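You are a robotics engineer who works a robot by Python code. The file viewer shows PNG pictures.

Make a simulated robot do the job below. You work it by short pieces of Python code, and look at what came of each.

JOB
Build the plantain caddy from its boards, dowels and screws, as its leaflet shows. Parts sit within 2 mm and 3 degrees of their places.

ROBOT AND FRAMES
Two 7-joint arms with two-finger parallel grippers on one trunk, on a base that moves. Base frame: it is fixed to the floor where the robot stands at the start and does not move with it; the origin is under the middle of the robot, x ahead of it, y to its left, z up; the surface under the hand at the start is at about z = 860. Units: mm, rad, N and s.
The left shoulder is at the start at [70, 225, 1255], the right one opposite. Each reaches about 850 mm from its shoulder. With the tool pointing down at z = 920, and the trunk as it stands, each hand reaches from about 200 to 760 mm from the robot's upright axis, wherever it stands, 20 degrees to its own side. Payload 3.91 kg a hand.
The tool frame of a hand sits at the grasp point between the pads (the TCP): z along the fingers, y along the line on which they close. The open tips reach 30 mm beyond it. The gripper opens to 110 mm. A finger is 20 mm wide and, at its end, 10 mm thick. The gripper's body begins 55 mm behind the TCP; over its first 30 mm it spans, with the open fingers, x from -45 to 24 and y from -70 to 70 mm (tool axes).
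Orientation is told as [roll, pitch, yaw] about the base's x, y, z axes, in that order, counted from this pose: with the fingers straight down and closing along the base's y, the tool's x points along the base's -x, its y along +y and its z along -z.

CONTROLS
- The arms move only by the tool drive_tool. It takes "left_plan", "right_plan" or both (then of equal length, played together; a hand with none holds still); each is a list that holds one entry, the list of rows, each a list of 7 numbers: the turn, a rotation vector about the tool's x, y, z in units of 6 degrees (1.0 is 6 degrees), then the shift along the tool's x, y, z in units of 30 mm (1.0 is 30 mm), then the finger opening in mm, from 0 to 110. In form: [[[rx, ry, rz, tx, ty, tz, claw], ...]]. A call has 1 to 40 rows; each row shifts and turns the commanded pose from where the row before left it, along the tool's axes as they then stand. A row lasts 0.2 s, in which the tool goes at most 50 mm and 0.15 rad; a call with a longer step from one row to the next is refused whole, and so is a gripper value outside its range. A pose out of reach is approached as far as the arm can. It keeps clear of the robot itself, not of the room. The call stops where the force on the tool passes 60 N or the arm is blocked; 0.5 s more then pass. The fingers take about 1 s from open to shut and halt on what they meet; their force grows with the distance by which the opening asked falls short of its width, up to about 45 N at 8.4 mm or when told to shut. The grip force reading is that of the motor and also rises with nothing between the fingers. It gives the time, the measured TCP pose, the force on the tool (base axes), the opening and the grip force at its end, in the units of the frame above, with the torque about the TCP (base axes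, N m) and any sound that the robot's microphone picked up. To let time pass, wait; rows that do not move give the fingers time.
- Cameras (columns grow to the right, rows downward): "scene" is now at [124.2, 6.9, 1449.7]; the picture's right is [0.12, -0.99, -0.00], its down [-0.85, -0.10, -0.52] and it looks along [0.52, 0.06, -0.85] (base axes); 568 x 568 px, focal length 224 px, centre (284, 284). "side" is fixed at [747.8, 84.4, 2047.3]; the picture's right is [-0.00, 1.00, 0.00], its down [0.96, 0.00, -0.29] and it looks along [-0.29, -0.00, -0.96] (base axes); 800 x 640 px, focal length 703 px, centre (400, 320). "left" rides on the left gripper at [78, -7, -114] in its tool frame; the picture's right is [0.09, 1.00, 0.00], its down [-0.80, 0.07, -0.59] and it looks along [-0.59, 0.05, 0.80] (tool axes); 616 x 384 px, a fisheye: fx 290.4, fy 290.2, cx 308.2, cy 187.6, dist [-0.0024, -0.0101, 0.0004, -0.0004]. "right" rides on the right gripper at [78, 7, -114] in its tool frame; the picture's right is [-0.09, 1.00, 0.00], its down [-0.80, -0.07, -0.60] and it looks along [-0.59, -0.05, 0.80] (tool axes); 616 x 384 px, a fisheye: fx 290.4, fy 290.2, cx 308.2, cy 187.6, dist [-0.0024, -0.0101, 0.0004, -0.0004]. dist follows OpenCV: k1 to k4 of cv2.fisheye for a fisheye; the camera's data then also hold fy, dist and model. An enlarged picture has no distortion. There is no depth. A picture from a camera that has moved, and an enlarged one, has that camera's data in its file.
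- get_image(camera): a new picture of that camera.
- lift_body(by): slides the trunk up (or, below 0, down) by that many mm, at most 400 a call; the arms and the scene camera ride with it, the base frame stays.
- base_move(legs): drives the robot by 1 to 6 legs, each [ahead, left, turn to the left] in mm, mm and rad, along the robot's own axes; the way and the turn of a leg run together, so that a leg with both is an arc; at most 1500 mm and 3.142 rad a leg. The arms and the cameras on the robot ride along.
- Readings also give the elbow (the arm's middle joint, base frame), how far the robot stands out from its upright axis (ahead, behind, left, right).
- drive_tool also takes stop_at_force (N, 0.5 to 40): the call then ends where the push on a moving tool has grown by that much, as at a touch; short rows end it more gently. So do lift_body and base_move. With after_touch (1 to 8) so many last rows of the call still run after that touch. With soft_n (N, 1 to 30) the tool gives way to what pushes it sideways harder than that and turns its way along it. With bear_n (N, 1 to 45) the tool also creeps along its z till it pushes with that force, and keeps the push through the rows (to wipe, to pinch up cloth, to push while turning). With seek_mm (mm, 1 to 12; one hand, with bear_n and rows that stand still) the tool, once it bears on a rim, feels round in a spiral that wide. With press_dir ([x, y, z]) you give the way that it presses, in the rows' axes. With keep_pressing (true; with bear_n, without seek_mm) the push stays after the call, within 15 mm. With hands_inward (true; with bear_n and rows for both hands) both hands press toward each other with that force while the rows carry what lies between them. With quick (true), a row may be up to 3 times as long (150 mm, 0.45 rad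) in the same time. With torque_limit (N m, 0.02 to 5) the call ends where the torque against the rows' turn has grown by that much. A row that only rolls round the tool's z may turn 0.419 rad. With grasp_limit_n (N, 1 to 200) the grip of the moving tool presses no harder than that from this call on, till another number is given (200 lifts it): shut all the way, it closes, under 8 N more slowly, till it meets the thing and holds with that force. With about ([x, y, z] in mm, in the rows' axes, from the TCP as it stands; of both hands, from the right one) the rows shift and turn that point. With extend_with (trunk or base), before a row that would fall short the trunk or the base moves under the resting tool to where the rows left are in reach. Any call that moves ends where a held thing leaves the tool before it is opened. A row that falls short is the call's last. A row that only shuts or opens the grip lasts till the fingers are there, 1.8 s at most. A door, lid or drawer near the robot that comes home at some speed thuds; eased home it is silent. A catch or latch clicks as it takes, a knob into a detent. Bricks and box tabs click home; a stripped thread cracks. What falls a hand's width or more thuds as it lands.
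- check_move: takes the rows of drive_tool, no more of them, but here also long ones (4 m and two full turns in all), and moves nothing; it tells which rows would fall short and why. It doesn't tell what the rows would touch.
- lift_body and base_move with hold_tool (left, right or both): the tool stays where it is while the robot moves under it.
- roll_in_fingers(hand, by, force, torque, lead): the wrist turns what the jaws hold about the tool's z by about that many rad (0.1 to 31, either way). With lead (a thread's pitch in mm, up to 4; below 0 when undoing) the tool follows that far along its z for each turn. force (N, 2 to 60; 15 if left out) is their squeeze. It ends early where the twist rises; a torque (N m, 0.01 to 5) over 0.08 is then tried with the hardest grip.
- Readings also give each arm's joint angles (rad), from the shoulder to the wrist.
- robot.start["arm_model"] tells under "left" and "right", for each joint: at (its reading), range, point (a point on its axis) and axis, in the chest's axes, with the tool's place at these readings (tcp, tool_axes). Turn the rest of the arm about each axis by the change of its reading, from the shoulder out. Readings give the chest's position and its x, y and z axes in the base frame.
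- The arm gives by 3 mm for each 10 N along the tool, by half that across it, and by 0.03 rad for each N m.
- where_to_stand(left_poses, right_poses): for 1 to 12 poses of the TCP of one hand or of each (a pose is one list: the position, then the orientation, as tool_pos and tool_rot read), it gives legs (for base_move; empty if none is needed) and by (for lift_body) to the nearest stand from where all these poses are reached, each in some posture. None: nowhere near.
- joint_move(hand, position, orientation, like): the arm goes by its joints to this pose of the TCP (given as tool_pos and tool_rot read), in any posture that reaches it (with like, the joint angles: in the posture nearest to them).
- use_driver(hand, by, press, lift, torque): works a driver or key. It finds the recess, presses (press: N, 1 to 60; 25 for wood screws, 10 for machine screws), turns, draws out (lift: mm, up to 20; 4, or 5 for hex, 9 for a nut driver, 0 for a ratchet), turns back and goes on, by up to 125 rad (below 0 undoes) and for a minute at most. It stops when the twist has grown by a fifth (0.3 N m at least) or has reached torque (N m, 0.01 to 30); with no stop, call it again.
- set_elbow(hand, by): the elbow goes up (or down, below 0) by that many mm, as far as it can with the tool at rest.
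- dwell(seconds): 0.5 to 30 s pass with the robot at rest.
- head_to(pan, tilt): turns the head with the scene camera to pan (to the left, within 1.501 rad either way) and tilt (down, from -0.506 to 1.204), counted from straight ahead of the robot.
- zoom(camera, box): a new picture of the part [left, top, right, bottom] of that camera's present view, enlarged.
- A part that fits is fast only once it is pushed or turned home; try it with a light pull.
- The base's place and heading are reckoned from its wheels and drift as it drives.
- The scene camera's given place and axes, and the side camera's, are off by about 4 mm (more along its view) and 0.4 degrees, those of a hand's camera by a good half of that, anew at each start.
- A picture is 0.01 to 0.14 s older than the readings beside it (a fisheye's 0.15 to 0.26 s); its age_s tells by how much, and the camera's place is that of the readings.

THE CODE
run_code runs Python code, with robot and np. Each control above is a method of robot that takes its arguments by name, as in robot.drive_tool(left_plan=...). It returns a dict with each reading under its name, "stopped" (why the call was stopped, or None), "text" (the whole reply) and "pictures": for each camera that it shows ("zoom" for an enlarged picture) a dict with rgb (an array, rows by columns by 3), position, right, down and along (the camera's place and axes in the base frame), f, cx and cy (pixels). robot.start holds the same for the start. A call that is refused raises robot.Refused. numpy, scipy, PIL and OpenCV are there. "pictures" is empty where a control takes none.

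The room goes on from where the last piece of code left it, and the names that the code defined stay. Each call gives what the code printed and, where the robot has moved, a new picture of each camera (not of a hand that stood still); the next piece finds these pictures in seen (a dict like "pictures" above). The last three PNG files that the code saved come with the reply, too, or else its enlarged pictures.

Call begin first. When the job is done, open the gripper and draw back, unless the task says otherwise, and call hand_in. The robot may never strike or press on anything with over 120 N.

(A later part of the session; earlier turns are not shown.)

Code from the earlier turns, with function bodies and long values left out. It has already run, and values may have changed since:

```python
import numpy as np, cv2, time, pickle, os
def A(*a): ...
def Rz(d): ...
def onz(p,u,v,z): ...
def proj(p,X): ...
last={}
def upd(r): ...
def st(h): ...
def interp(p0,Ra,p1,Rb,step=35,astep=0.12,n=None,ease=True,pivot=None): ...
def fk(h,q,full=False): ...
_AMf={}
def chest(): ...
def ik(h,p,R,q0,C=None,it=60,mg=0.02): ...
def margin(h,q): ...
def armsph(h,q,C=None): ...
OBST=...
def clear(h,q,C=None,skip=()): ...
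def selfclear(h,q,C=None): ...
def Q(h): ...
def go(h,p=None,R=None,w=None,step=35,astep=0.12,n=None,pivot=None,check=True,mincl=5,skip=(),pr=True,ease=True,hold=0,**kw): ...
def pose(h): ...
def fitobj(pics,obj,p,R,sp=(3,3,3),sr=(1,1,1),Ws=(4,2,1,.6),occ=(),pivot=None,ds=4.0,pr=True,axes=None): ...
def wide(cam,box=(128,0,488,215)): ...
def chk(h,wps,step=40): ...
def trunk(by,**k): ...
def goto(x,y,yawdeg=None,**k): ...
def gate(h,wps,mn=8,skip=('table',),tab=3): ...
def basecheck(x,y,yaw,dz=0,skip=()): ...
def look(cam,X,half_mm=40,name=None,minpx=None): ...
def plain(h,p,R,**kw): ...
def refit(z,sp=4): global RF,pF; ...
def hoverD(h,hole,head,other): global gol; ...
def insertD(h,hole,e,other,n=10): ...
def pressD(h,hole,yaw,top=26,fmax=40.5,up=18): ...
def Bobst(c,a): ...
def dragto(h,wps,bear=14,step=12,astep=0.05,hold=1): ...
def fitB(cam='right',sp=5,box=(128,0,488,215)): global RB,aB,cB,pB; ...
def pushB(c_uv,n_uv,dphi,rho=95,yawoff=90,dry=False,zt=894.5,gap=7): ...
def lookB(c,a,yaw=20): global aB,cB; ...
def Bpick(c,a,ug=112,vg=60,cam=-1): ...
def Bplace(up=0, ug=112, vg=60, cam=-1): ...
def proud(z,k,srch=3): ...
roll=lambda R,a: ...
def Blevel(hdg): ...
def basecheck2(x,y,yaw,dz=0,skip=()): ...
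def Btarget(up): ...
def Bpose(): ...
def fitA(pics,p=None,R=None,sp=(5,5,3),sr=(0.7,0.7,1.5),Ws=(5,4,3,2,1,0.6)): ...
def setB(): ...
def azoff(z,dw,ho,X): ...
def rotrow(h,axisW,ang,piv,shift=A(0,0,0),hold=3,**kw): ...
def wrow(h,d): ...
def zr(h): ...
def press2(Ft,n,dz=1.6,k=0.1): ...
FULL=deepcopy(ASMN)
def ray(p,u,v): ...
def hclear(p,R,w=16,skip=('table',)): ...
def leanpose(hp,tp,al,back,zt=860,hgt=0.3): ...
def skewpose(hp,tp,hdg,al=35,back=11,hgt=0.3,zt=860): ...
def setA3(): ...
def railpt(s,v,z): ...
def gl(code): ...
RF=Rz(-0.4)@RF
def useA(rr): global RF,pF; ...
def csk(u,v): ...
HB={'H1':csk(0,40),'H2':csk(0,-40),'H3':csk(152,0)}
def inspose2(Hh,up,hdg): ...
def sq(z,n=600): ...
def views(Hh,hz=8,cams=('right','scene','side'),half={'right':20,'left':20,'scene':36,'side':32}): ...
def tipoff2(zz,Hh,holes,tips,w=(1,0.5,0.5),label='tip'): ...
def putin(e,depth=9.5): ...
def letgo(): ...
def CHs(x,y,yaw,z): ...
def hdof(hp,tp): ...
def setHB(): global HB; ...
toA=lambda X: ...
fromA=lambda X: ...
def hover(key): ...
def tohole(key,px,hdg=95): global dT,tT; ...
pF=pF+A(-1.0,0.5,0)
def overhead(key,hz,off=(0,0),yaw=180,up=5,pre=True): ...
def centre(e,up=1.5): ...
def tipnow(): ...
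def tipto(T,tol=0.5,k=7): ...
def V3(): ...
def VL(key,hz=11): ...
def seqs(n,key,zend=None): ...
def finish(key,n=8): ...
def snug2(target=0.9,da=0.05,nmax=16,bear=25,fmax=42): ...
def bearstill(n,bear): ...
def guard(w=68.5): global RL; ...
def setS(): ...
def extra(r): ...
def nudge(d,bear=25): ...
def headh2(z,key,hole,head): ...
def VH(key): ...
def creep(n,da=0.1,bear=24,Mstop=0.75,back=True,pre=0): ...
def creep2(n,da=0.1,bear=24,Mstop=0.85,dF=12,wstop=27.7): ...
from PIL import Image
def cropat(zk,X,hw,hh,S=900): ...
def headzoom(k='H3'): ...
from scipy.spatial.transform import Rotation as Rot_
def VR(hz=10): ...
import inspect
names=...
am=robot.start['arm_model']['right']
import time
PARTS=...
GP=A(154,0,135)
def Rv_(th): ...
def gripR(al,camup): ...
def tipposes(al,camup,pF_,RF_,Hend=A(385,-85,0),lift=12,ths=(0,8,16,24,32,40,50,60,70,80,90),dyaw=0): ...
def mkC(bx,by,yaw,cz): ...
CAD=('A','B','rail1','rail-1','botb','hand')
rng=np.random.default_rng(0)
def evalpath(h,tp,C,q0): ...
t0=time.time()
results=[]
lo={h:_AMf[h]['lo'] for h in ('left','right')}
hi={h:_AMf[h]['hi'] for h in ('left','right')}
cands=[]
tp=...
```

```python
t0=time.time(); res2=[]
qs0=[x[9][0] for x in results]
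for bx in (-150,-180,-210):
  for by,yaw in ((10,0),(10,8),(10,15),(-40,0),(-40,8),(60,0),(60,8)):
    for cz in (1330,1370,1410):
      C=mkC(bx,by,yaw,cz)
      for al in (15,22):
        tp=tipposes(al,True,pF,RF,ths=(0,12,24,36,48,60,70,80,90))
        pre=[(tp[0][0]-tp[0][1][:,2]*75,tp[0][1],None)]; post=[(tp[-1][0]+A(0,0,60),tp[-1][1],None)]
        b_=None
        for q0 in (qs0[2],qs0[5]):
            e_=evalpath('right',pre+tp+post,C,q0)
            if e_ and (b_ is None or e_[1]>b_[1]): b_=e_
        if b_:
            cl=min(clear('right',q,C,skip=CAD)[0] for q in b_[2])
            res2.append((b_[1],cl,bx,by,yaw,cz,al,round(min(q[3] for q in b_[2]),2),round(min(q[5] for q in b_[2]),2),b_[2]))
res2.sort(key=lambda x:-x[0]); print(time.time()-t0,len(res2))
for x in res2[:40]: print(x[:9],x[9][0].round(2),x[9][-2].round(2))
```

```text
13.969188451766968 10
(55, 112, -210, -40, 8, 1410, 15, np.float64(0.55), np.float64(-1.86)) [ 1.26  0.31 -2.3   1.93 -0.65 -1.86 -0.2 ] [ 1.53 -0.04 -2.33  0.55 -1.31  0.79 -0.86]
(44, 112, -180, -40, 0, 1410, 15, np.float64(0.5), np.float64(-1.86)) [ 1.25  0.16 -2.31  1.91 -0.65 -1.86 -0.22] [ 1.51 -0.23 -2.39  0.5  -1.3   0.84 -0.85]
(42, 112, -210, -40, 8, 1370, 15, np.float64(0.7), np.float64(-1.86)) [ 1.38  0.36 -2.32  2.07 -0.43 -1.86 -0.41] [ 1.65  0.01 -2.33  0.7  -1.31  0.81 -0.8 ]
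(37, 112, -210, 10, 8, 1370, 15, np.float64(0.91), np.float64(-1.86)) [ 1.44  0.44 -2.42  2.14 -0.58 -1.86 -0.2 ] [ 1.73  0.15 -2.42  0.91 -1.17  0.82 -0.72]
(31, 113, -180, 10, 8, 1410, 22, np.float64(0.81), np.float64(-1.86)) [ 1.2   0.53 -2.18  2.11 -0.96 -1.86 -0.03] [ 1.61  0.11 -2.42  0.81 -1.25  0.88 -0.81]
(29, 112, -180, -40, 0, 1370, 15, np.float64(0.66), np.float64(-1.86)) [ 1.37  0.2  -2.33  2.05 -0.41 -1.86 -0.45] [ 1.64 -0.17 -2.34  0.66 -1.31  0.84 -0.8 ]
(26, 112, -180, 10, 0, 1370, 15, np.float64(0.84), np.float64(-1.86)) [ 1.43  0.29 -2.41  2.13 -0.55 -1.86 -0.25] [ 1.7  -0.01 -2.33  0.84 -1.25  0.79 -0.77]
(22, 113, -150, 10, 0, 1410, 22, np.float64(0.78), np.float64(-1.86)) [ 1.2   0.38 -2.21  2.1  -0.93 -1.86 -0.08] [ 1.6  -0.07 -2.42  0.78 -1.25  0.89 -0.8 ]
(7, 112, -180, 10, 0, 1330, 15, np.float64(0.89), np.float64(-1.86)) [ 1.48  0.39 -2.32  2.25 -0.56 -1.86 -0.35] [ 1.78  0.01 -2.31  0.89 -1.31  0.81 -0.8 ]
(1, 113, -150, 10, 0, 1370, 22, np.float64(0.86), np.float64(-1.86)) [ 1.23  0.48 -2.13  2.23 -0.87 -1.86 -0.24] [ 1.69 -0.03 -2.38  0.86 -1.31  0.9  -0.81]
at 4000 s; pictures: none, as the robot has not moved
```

```python
C=mkC(-195,-15,8,1410); tp=tipposes(18,True,pF,RF,ths=(0,12,24,36,48,60,70,80,90))
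pre=[(tp[0][0]-tp[0][1][:,2]*75,tp[0][1],None)]; post=[(tp[-1][0]+A(0,0,60),tp[-1][1],None)]
e_=evalpath('right',pre+tp+post,C,res2[0][9][0]); print(e_[:2] if e_ else None, [q.round(2).tolist() for q in e_[2]] if e_ else None)
b1=basecheck(-195,-15,8); b2=basecheck2(-195,-15,8); print(b1,b2)
assert min(v[0] for v in b2.values())>40
r=goto(-195,-15,8)
st('left'); st('right')
```

```text
(0.1499999999999999, 42) [[1.29, 0.39, -2.32, 2.03, -0.65, -1.85, -0.18], [1.4, 0.27, -2.42, 1.83, -0.7, -1.62, -0.02], [1.57, 0.38, -2.32, 1.91, -0.78, -1.27, -0.08], [1.71, 0.44, -2.26, 1.86, -0.81, -0.87, -0.16], [1.79, 0.5, -2.16, 1.84, -0.94, -0.55, -0.2], [1.81, 0.51, -2.11, 1.73, -1.01, -0.26, -0.27], [1.79, 0.46, -2.09, 1.56, -1.08, 0.01, -0.37], [1.75, 0.39, -2.1, 1.37, -1.13, 0.22, -0.48], [1.68, 0.28, -2.15, 1.11, -1.2, 0.45, -0.62], [1.57, 0.06, -2.32, 0.7, -1.3, 0.78, -0.84], [1.73, 0.1, -2.35, 0.87, -1.32, 0.85, -0.78]]
{'left': ((147, 'leaf19'), (433, 'leaf16')), 'right': ((198, 'wallF16'), (213, 'B15'))} {'left': (155, 'leaf'), 'right': (127, 'B')}
base [-192.5, -11.2, 0.122] chest [-192.9, -10.4, 1430.5] None
left p [  61.3  332.4 1330.1] z [0.34, -0.94, -0.001] y [-0.94, -0.34, 0.005] F [0.1, -0.3, 0.4] M [0.02, 0.0, 0.01] w 79.9 g 0.0 | q [1.29, 2.18, -1.71, 2.2, 0.02, 1.34, -1.96] el [-332.0, 456.0, 1469.0] 
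right p [ 316.8  -31.2 1320.3] z [0.001, 0.009, -1.0] y [-0.76, -0.65, -0.007] F [-0.7, -0.6, -0.7] M [-0.01, 0.02, -0.01] w 53.4 g 0.0 | q [2.32, 0.29, -2.13, 1.58, -1.25, 0.7, 0.62] el [129.0, -273.0, 1623.0]
at 4004 s; pictures: scene, right, left, side
```

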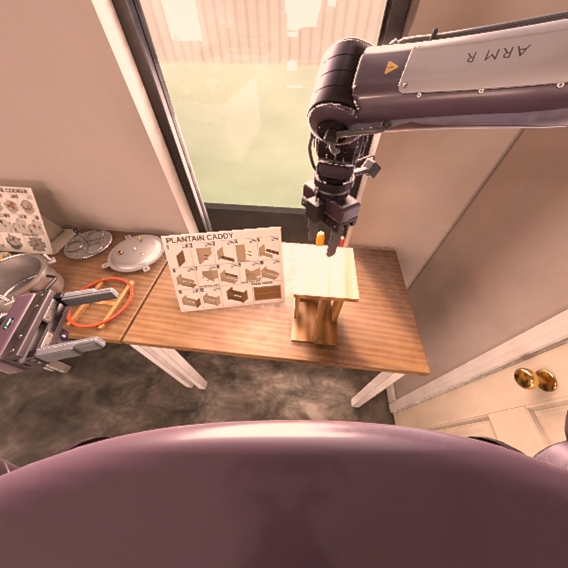

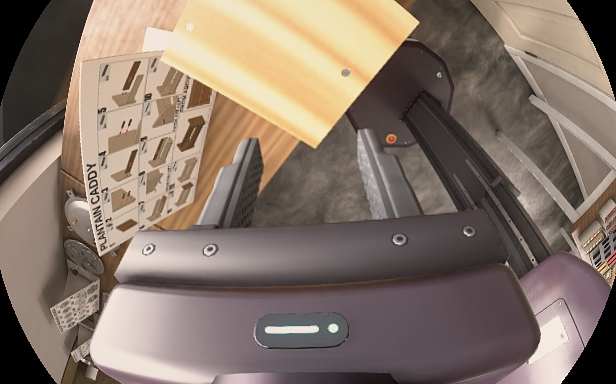

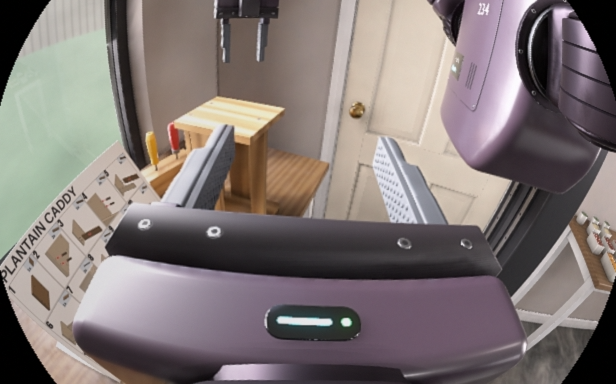

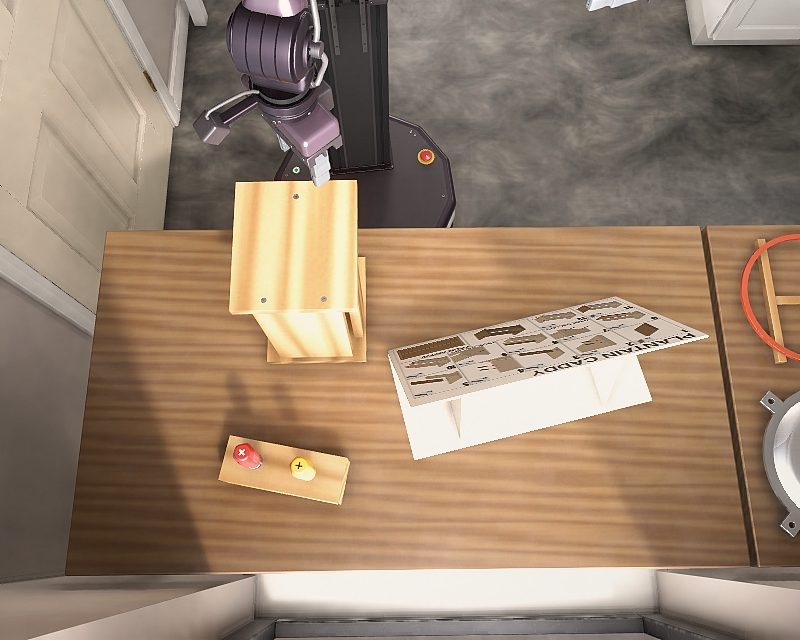

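```python
trunk(-20)
zS=look('scene',A(370,-55,1020),190); zL=look('left',A(370,-55,1060),150)
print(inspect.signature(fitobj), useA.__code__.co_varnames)
c0=pF+RF@A(58,0,270) 
print(pF,c0)
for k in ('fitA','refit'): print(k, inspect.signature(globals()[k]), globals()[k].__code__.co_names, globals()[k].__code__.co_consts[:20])
print(vars(FULL).keys())
for k,v in vars(FULL).items():
    try: print(k,np.array(v).shape, np.array(v).reshape(-1,3).min(0),np.array(v).reshape(-1,3).max(0))
    except Exception as ex: print(k,type(v),str(v)[:300])
```

```text
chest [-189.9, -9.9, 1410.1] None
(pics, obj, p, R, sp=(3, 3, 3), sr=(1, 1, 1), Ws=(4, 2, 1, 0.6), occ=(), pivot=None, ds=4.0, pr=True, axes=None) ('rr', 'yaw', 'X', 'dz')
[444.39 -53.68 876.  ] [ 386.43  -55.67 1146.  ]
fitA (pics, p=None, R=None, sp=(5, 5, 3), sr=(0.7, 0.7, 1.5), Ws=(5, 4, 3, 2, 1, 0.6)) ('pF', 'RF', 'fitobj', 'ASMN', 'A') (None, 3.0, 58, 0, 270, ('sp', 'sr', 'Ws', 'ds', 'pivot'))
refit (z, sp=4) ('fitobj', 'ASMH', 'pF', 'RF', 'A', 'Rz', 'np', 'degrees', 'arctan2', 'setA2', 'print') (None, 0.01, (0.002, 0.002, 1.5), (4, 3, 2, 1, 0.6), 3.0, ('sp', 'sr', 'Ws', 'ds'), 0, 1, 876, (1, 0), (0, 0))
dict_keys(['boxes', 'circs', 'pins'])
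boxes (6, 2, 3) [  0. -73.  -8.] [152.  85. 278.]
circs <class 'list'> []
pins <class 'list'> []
at 4005 s; pictures: scene, right, left, side, 4806_zoom.png, 4807_zoom.png
```

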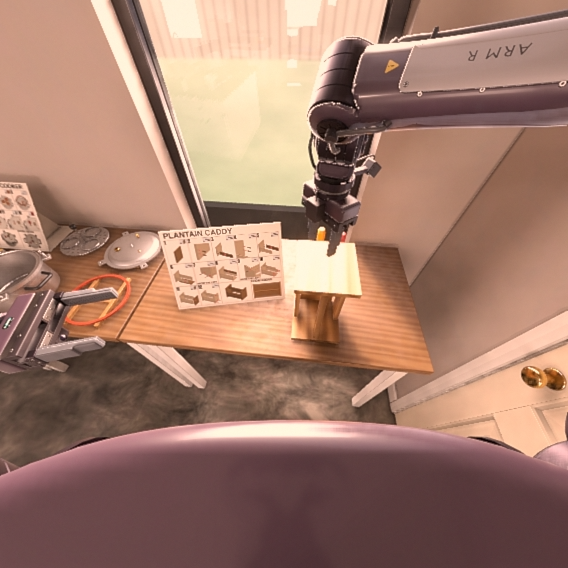

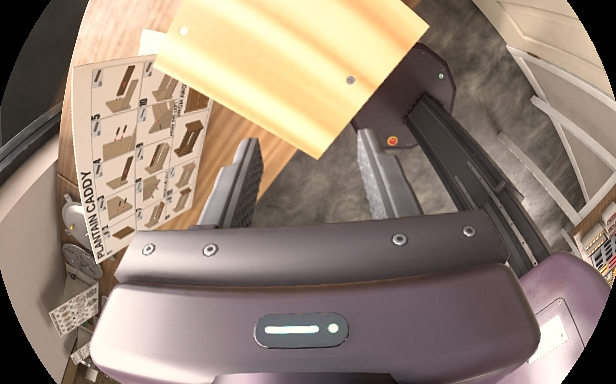

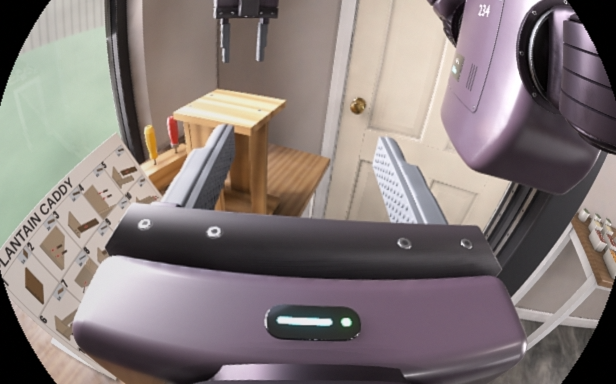

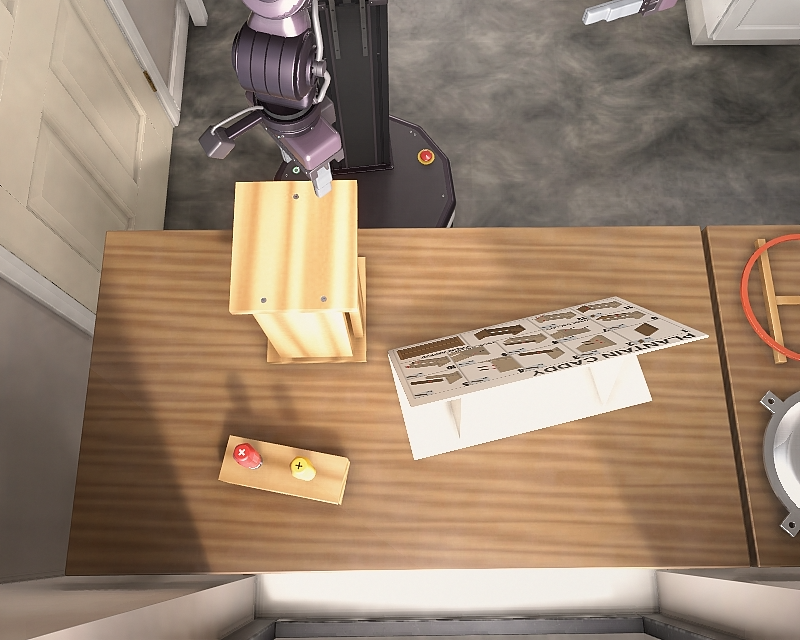

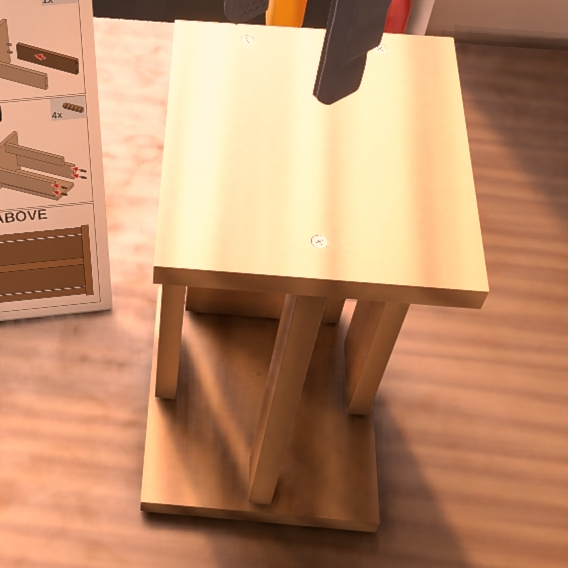

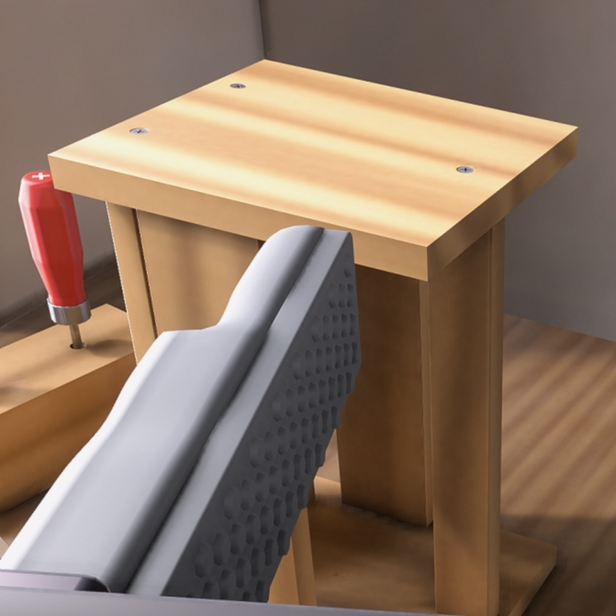

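```python
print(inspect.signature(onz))
def hitz(pic,u,v,z0):
    o_,d_=ray(pic,u,v); return o_+d_*(z0-o_[2])/d_[2]
pr_=robot.get_image(camera='right')['pictures']['right']
print('model',HB)
print('right H3',hitz(pr_,350.5,79.5,1162),'H2',hitz(pr_,184,31,1162))
print('scene H3',hitz(zS,319,241,1162),'H2',hitz(zS,248,39,1162),'H1',hitz(zS,381,48,1162))
print('left H3',hitz(zL,465,170,1162),'H2',hitz(zL,139,131,1162),'H1',hitz(zL,238,86,1162))
rr=fitobj([zS],FULL,pF,RF,sp=(8,8,0.5),sr=(0.05,0.05,2),Ws=(10,7,5,3,2,1),ds=4.0,pivot=A(81,0,135))
print(rr[0],np.degrees(np.arctan2(rr[1][1,0],rr[1][0,0])))
```

```text
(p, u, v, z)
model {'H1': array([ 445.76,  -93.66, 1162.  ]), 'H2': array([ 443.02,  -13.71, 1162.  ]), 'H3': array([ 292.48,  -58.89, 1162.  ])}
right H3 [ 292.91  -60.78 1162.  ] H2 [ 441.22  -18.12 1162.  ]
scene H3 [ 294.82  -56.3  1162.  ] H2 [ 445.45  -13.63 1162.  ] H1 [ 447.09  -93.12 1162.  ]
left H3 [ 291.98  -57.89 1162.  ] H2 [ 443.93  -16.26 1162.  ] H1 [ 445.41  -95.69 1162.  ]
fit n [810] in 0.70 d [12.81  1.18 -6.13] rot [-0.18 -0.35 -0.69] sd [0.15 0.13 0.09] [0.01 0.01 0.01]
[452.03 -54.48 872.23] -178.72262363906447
at 4005 s; pictures: none, as the robot has not moved
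```

```python
AL=18
tp=tipposes(AL,True,pF,RF)
Hg,Rg,_=tp[0]; Hp=Hg-Rg[:,2]*75
Rmid=RF@gripR(60,True); Rtop=RF@gripR(88,True)
wps=[(A(250,-65,1295),Rtop),(A(205,-65,1200),Rmid),(A(195,-62,1100),RF@gripR(32,True)),(Hp,Rg)]
g=gate('right',wps); print(g); chk('right',wps)
```

```text
([(30, 'hand'), (40, 'B'), (77, 'chest')], 1008)
17 right hand would fall short: row 15, 16, 17 (row 15: the arm would meet the robot's body; short by 23.0 mm and 0.105 rad; another posture of the arm reaches the last pose; with extend_with the robot looks for a place from which the rows are in reach) {'ok': False, 'cl': (59, 'B18'), 'sc': -42, 'mg': 0.02}
at 4005 s; pictures: scene, side
```

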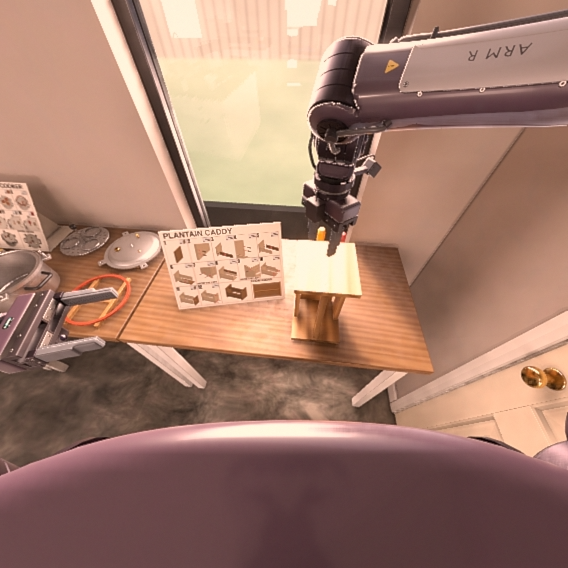

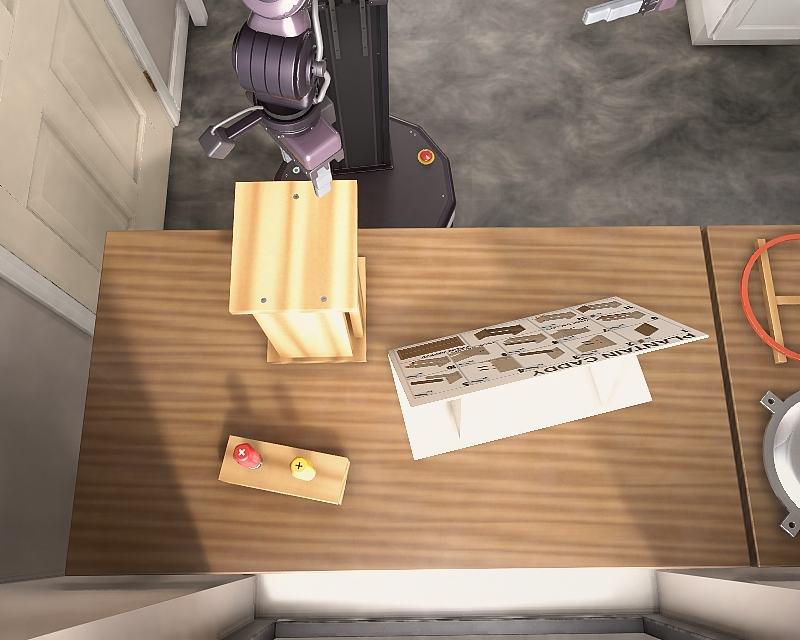

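```python
wps=[(A(250,-65,1295),Rtop),(A(205,-65,1200),RF@gripR(72,True)),(A(205,-62,1100),RF@gripR(55,True))]
g=gate('right',wps); print(g); chk('right',wps)
assert g[0][0][0]>25
for p_,R_ in wps:
    r=go('right',p_,R_,w=50,step=30,astep=0.1,hold=1,stop_at_force=8)
    if r['stopped']: break
chk('right',[(Hp,Rg)])
qp=e_[2][0]; print(qp.round(2), fk('right',qp)[0] if False else '')
C=chest(); 
qq=ik('right',Hp,Rg,qp,C,mg=0.15); print(qq, selfclear('right',qq[0],C))
```

```text
([(43, 'B'), (48, 'hand'), (102, 'chest')], 1070)
13 every row is in reach {'ok': True, 'cl': (73, 'B18'), 'sc': 28, 'mg': 0.16}
right p [ 250.3  -66.1 1294.7] z [0.031, 0.001, -1.0] y [0.038, -0.999, 0.0] F [-0.3, 0.0, 0.9] M [0.02, -0.03, 0.02] w 49.6 g 0.0 | q [2.48, 0.45, -2.16, 1.96, -1.13, 0.65, -0.07] el [94.0, -319.0, 1625.0] 
right p [ 205.7  -64.  1198.2] z [0.314, 0.01, -0.949] y [0.035, -0.999, 0.001] F [-0.3, -0.2, -0.6] M [-0.02, -0.01, -0.01] w 49.6 g 0.1 | q [2.37, 0.42, -2.19, 2.33, -1.01, 0.07, 0.3] el [116.0, -309.0, 1603.0] 
right p [ 204.6  -61.  1101.3] z [0.568, 0.02, -0.822] y [0.03, -1.0, -0.003] F [1.0, -0.5, -0.1] M [-0.02, -0.01, 0.02] w 49.6 g 0.0 | q [2.05, 0.14, -2.32, 2.32, -1.09, -0.57, 0.61] el [176.0, -222.0, 1532.0] 
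5 right hand would fall short: row 3, 4, 5 (row 3: joint 3, 5 at its end (1 is at the shoulder); short by 7.0 mm and 0.07 rad; another posture of the arm reaches the last pose; with extend_with the robot looks for a place from which the rows are in reach) {'ok': False, 'cl': (59, 'B18'), 'sc': -22, 'mg': 0.02}
[ 1.29  0.39 -2.32  2.03 -0.65 -1.85 -0.18] 
(array([ 1.3 ,  0.37, -2.33,  2.02, -0.66, -1.83, -0.17]), True) 45
at 4017 s; pictures: scene, right, side
```

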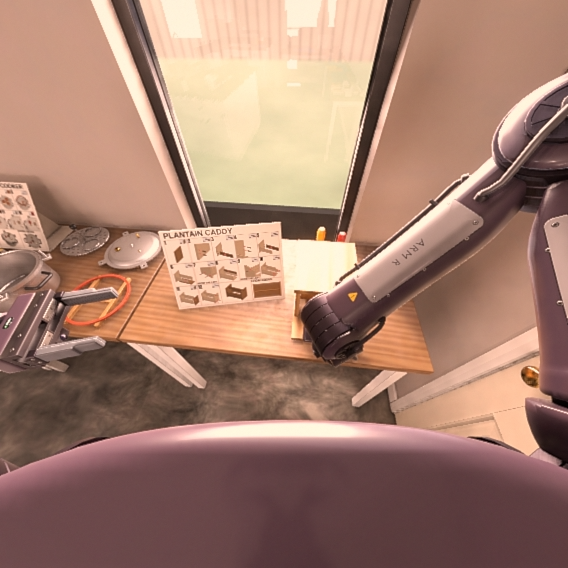

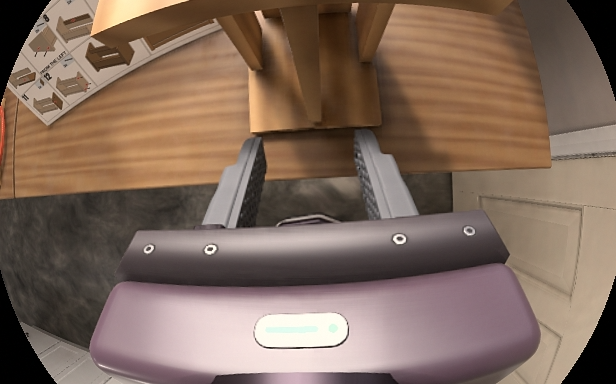

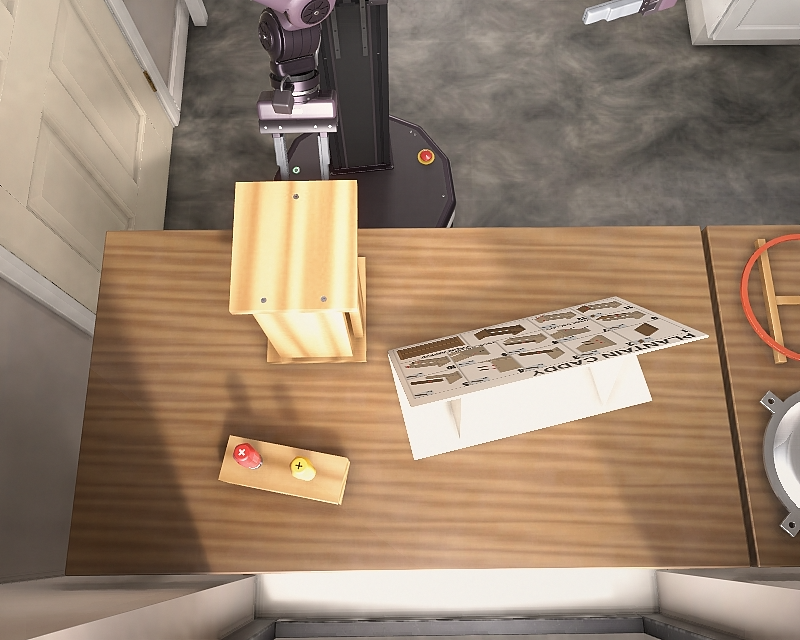

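```python
r=robot.set_elbow(hand='right',by=-40); upd(r); st('right'); print(r['stopped'])
if last['right_elbow'][1]<-235:
    r=robot.set_elbow(hand='right',by=-100); upd(r); st('right'); print(r['stopped'])
chk('right',[(Hp,Rg)])
```

```text
right p [ 204.6  -62.3 1100.6] z [0.566, 0.021, -0.824] y [0.029, -1.0, -0.006] F [-0.1, 0.5, -0.3] M [0.01, 0.0, 0.01] w 49.6 g 0.0 | q [1.91, 0.25, -2.22, 2.31, -1.23, -0.63, 0.55] el [186.0, -251.0, 1501.0] 
None
right p [ 203.8  -60.6 1101.1] z [0.568, 0.018, -0.823] y [0.028, -1.0, -0.002] F [0.6, 1.0, 0.7] M [-0.02, 0.02, -0.01] w 49.6 g 0.1 | q [1.69, 0.39, -2.02, 2.28, -1.45, -0.73, 0.48] el [197.0, -291.0, 1440.0] 
None
5 right hand would fall short: row 3, 4, 5 (row 3: joint 3, 5 at its end (1 is at the shoulder); short by 7.0 mm and 0.07 rad; another posture of the arm reaches the last pose; with extend_with the robot looks for a place from which the rows are in reach) {'ok': False, 'cl': (60, 'B18'), 'sc': -21, 'mg': 0.02}
at 4019 s; pictures: scene, left, side
```

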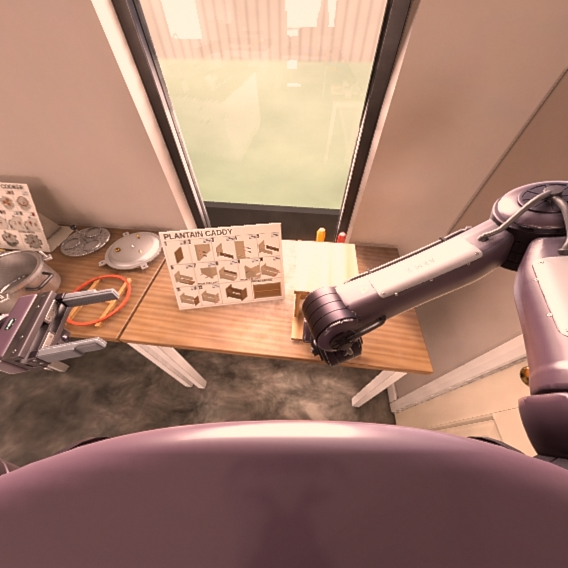

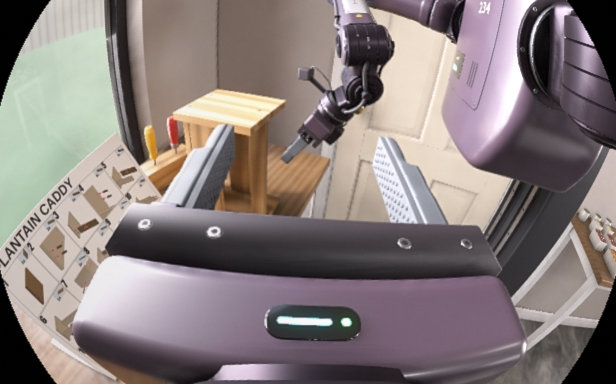

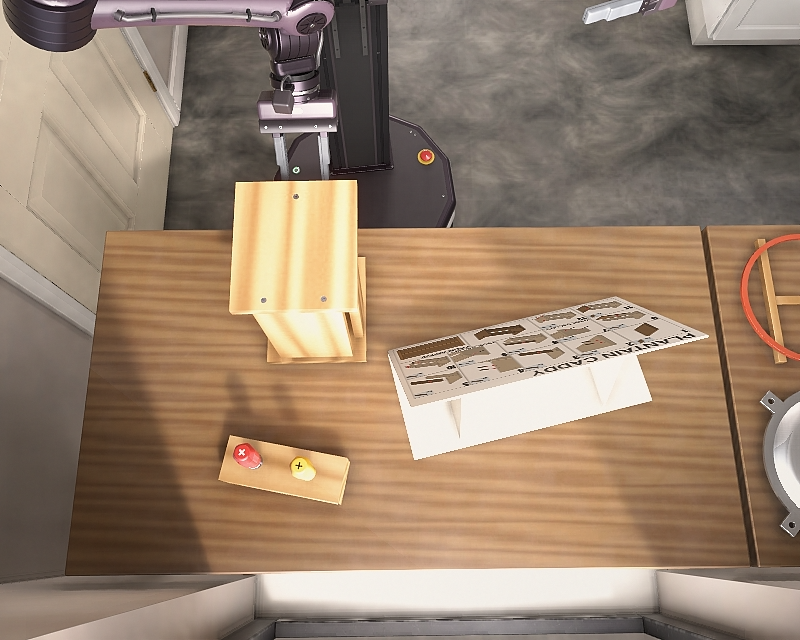

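```python
C=chest(); p,Rn=pose('right')
def elbowW(q):
    s=armsph('right',q,C); return s
def trace(q0,wps,p0,Ra,mg=0.1,pr=True):
    q=q0.copy(); okall=True
    for p1,Rb in wps:
        for (pp,RR) in interp(p0,Ra,p1,Rb,step=15,astep=0.06,ease=False):
            q,ok=ik('right',pp,RR,q,C,it=40,mg=mg); okall&=ok
            if pr: print(pp.round(0),round(np.degrees(np.arcsin(-RR[2,2]))),ok,q.round(2),selfclear('right',q,C))
        p0,Ra=p1,Rb
    return q,okall
q_,ok=trace(qq[0],[(p,Rn)],Hp,Rg)
f_=fk('right',qq[0],full=True); print(len(f_), [np.shape(x) for x in f_])
```

```text
[ 218.  -61. 1040.] 21 True [ 1.31  0.41 -2.29  2.06 -0.67 -1.77 -0.21] 41
[ 216.  -61. 1046.] 25 True [ 1.31  0.47 -2.23  2.11 -0.68 -1.72 -0.27] 38
[ 215.  -61. 1052.] 28 True [ 1.3   0.54 -2.16  2.15 -0.68 -1.67 -0.34] 35
[ 214.  -61. 1059.] 32 True [ 1.26  0.61 -2.07  2.19 -0.67 -1.62 -0.44] 33
[ 212.  -61. 1065.] 35 True [ 1.19  0.69 -1.96  2.22 -0.66 -1.57 -0.56] 32
[ 211.  -61. 1071.] 38 True [ 1.06  0.76 -1.79  2.25 -0.63 -1.54 -0.72] 24
[ 209.  -61. 1077.] 42 True [ 0.87  0.82 -1.57  2.28 -0.58 -1.51 -0.93] 20
[ 208.  -61. 1083.] 45 True [ 0.62  0.83 -1.3   2.3  -0.52 -1.51 -1.17] 21
[ 207.  -61. 1089.] 49 True [ 0.37  0.79 -1.04  2.32 -0.45 -1.52 -1.42] 23
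[ 205.  -61. 1095.] 52 True [ 0.17  0.68 -0.82  2.33 -0.41 -1.56 -1.64] 19
[ 204.  -61. 1101.] 55 True [ 0.04  0.56 -0.68  2.34 -0.38 -1.61 -1.83] 11
4 [(3,), (3, 3), (7, 3), (7, 3)]
at 4019 s; pictures: none, as the robot has not moved
```

```python
def evalpath2(h,tp,C,q0,mg=0.12):
    q=q0; sc=1e9; qs=[]
    for i,(H,R_,Rc) in enumerate(tp):
        qn,ok=ik(h,H,R_,q,C,it=60 if i==0 else 30,mg=mg)
        if not ok or (i and np.abs(qn-q).max()>0.6): break
        q=qn; qs.append(q); sc=min(sc,selfclear(h,q,C))
    return len(qs),sc,np.array(qs)
t0=time.time(); res3=[]
ths=(0,12,24,36,48,60,70,80,90)
p,Rn=pose('right')
for bx in (-240,-280,-320,-360):
  for by,yaw in ((-11,7),(-11,20),(60,7),(-60,15)):
    for cz in (1330,1410):
      C=mkC(bx,by,yaw,cz)
      for al in (18,28):
        tp=tipposes(al,True,pF,RF,ths=ths)
        Hp_=tp[0][0]-tp[0][1][:,2]*70
        pre=[(pp,RR,None) for pp,RR in [(p,Rn)]+list(interp(p,Rn,Hp_,tp[0][1],n=4,ease=False))]
        n_,sc,qs=evalpath2('right',pre+tp,C,A(1.9,0.25,-2.22,2.1,-1.1,-0.6,0.5))
        if n_>5: res3.append((ths[n_-6],round(qs[:,5].min(),2),round(qs[:,4].min(),2),round(qs[:,3].min(),2),sc,bx,by,yaw,cz,al))
for x in sorted(res3,key=lambda x:(-x[0],-x[1])): print([float(v) for v in x])
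print(time.time()-t0)
```

```text
[60.0, -1.01, -1.29, 0.74, 105.0, -320.0, -60.0, 15.0, 1330.0, 28.0]
[60.0, -1.07, -1.32, 0.98, 79.0, -280.0, -11.0, 7.0, 1330.0, 28.0]
[60.0, -1.16, -1.35, 0.49, 119.0, -320.0, 60.0, 7.0, 1330.0, 28.0]
[60.0, -1.16, -1.34, 0.44, 136.0, -360.0, -11.0, 20.0, 1330.0, 28.0]
[48.0, -0.98, -1.05, 0.82, 127.0, -360.0, -60.0, 15.0, 1330.0, 28.0]
[48.0, -1.0, -1.06, 0.59, 117.0, -360.0, -11.0, 7.0, 1330.0, 28.0]
[48.0, -1.05, -1.03, 0.99, 108.0, -320.0, -11.0, 7.0, 1330.0, 28.0]
[48.0, -1.06, -1.2, 0.66, 144.0, -360.0, 60.0, 7.0, 1330.0, 28.0]
[48.0, -1.07, -1.17, 0.52, 143.0, -360.0, 60.0, 7.0, 1410.0, 28.0]
[48.0, -1.11, -1.08, 0.65, 138.0, -360.0, -60.0, 15.0, 1410.0, 28.0]
[48.0, -1.2, -1.15, 0.83, 122.0, -320.0, -11.0, 7.0, 1410.0, 28.0]
[48.0, -1.27, -1.16, 0.85, 126.0, -360.0, -11.0, 7.0, 1330.0, 18.0]
[36.0, -1.11, -0.95, 0.88, 140.0, -360.0, -11.0, 7.0, 1410.0, 28.0]
1.0864014625549316
at 4019 s; pictures: none, as the robot has not moved
```

```python
b2=basecheck2(-335,-25,7); print(b2)
r=goto(-335,-25,7); trunk(-30)
AL=25
tp=tipposes(AL,True,pF,RF,ths=(0,8,16,24,32,40,48))
Hg,Rg,_=tp[0]; Hp=Hg-Rg[:,2]*75
print(gate('right',[(Hp,Rg)]))
chk('right',[(Hp,Rg)]+[(H,R_) for H,R_,_ in tp])
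```

```text
{'left': (358, 'B'), 'right': (49, 'hand')}
base [-336.6, -25.1, 0.118] chest [-334.3, -24.9, 1412.9] None
chest [-333.4, -24.2, 1384.6] None
([(28, 'hand'), (95, 'B'), (104, 'rail-1')], 1021)
13 every row is in reach {'ok': True, 'cl': (-39, 'B14'), 'sc': 55, 'mg': 0.02}
at 4022 s; pictures: scene, right, left, side
```

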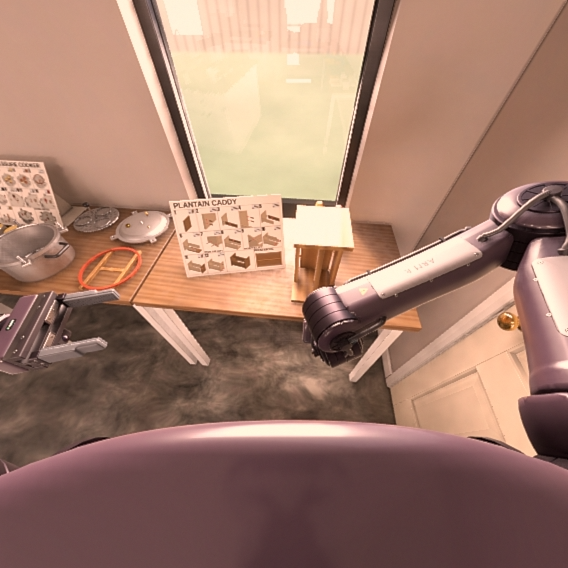

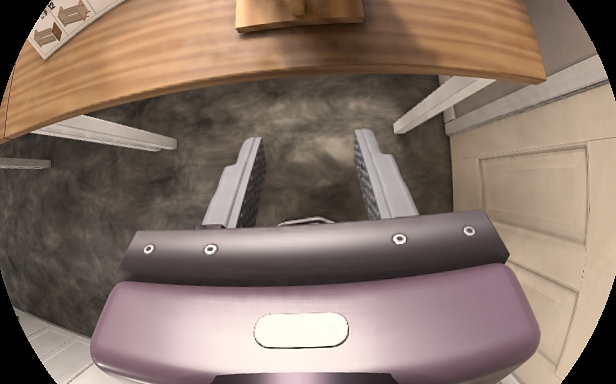

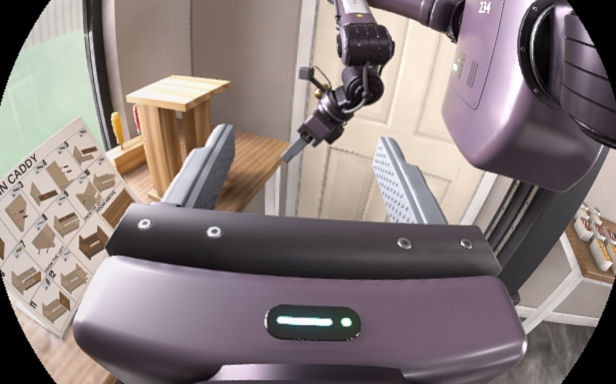

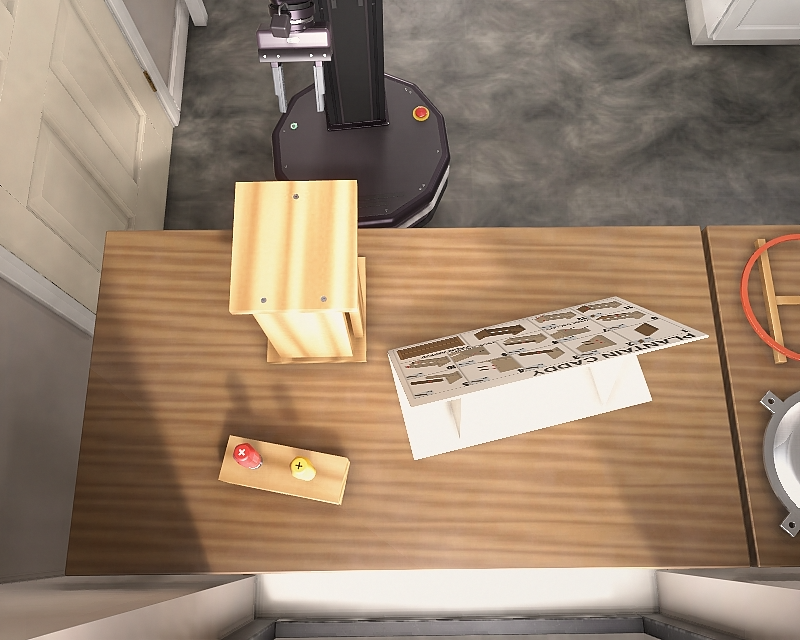

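```python
r=go('right',Hp,Rg,w=50,step=25,astep=0.08,hold=2,stop_at_force=6)
robot.dwell(seconds=0.6)
zR=wide('right'); zL=look('left',A(370,-55,1040),170)
rr=fitobj([zR],FULL,pF,RF,sp=(6,6,2),sr=(0.3,0.3,2),Ws=(8,6,4,3,2,1),ds=4.0,pivot=A(81,0,135))
print(rr[0],np.degrees(np.arctan2(rr[1][1,0],rr[1][0,0])))
import cv2
def drawC(z_,p_,R_,name):
    im=z_['rgb'].copy()
    for c_,h_ in PARTS.values():
        cs=np.array([[sx,sy,sz] for sx in(-1,1) for sy in(-1,1) for sz in(-1,1)])*h_+c_
        for i in range(8):
            for j in range(i):
                if bin(i^j).count('1')==1:
                    seg=[p_+R_@(cs[i]+(cs[j]-cs[i])*t) for t in np.linspace(0,1,8)]
                    uv=[np.ravel(proj(z_,X_))[:2] for X_ in seg]
                    for a_,b_ in zip(uv[:-1],uv[1:]):
                        if np.all(np.abs(a_)<5000) and np.all(np.abs(b_)<5000): cv2.line(im,tuple(int(round(x)) for x in a_),tuple(int(round(x)) for x in b_),(0,80,255),1,cv2.LINE_AA)
    Image.fromarray(im).save(name)
drawC(zR,rr[0],rr[1],'a.png'); drawC(zL,rr[0],rr[1],'b.png')
```

```text
right p [ 221.6  -61.1 1041.6] z [0.906, 0.027, -0.423] y [0.029, -1.0, -0.0] F [0.2, 0.5, -0.7] M [0.05, -0.01, 0.01] w 49.6 g 0.0 | q [1.69, 0.2, -2.41, 1.81, -0.89, -1.19, 0.15] el [60.0, -251.0, 1407.0] 
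fit n [618] in 0.66 d [ 4.58  0.91 -0.62] rot [ 0.1  -0.2  -0.86] sd [0.4  0.22 0.18] [0.01 0.03 0.01]
[445.52 -59.49 876.54] -178.8955556945625
at 4030 s; pictures: scene, right, side, a.png, b.png
```

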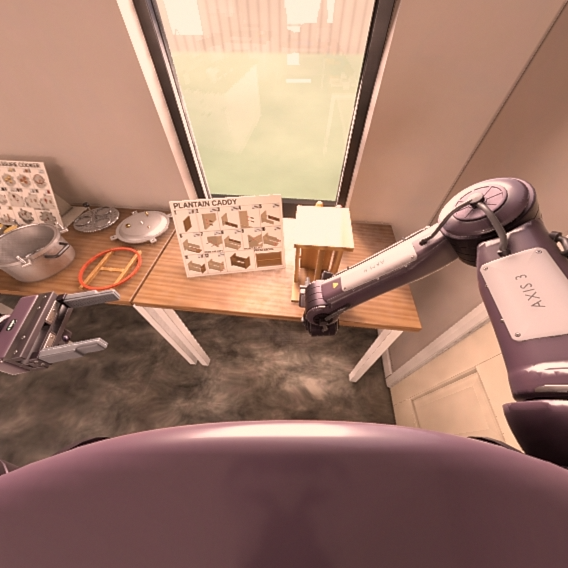

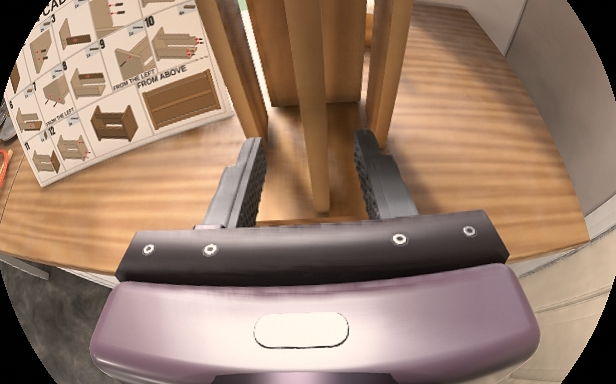

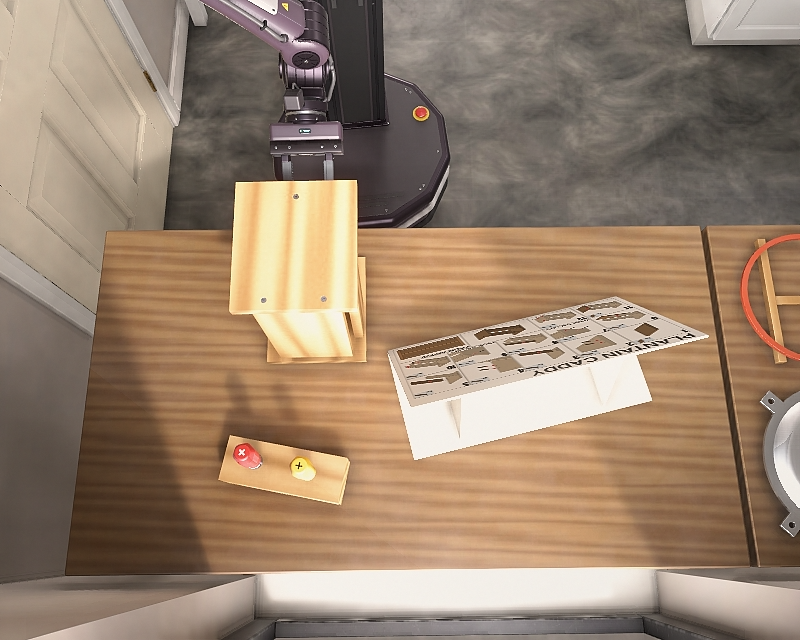

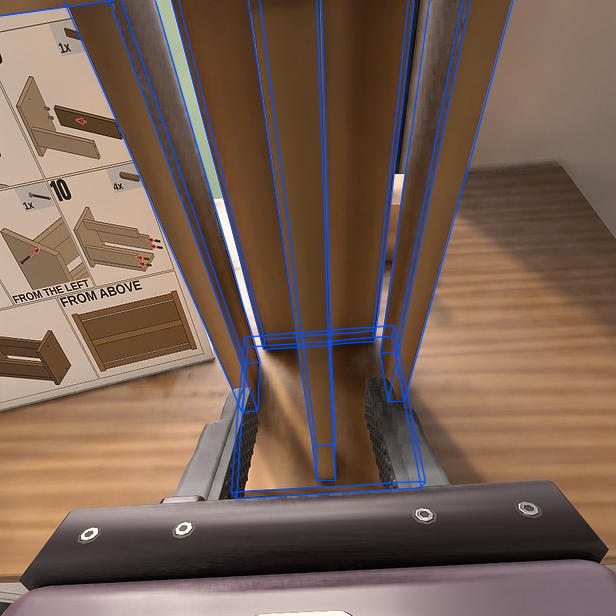

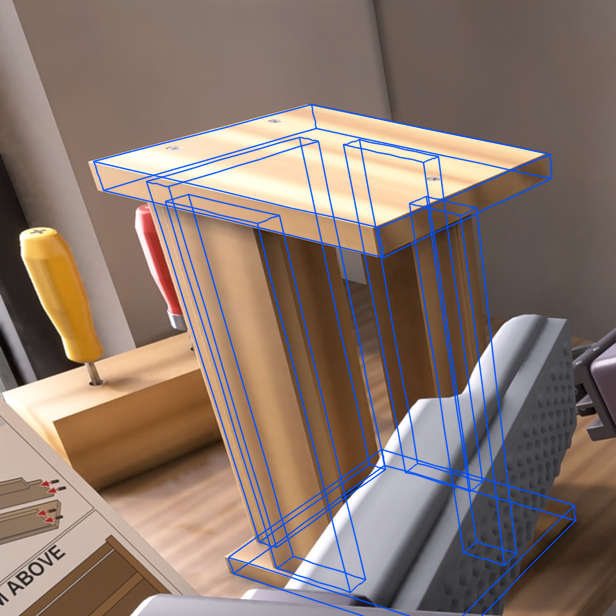

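```python
yawC=np.degrees(np.arctan2(rr[1][1,0],rr[1][0,0])); dsh=A(rr[0][0]-pF[0],rr[0][1]-pF[1],0)
pF=A(rr[0][0],rr[0][1],876); RF=Rz(yawC)
for k in ('rack','drivers','red','leaf','leafb'): OBST[k]=(OBST[k][0]+dsh,)+tuple(OBST[k][1:])
def setC(p_,R_):
    for k,(c_,h_) in PARTS.items(): OBST[k]=(p_+R_@c_,R_.copy(),h_)
setC(pF,RF)
tp=tipposes(AL,True,pF,RF,Hend=A(388,-88,0))
Hg,Rg,_=tp[0]
print(hclear(Hg,Rg,50,()))
r=go('right',Hg-Rg[:,2]*55,Rg,n=3,hold=1,check=False,stop_at_force=5)
r=go('right',Hg,Rg,step=10,hold=2,check=False,stop_at_force=4)
robot.dwell(seconds=0.6)
zR=wide('right'); zL=look('left',A(300,-60,1060),130)
drawC(zR,pF,RF,'a.png'); drawC(zL,pF,RF,'b.png'); print(pose('right')[0]-Hg)
```

```text
[(17, 'hand'), (26, 'B'), (44, 'rail-1')]
right p [ 243.5  -63.7 1034.7] z [0.907, 0.021, -0.42] y [0.024, -1.0, 0.002] F [-0.3, 0.0, -0.3] M [0.0, -0.01, 0.03] w 49.6 g 0.1 | q [1.71, 0.18, -2.47, 1.75, -0.77, -1.14, 0.08] el [60.0, -248.0, 1411.0] 
right p [ 292.   -61.5 1011.2] z [0.907, 0.021, -0.42] y [0.024, -1.0, 0.002] F [0.3, 0.0, -0.3] M [0.0, -0.03, -0.01] w 49.6 g 0.0 | q [1.63, 0.22, -2.48, 1.57, -0.44, -1.07, -0.26] el [60.0, -260.0, 1389.0] 
[-0.17  0.75  0.36]
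at 4035 s; pictures: scene, right, side, a.png, b.png
```

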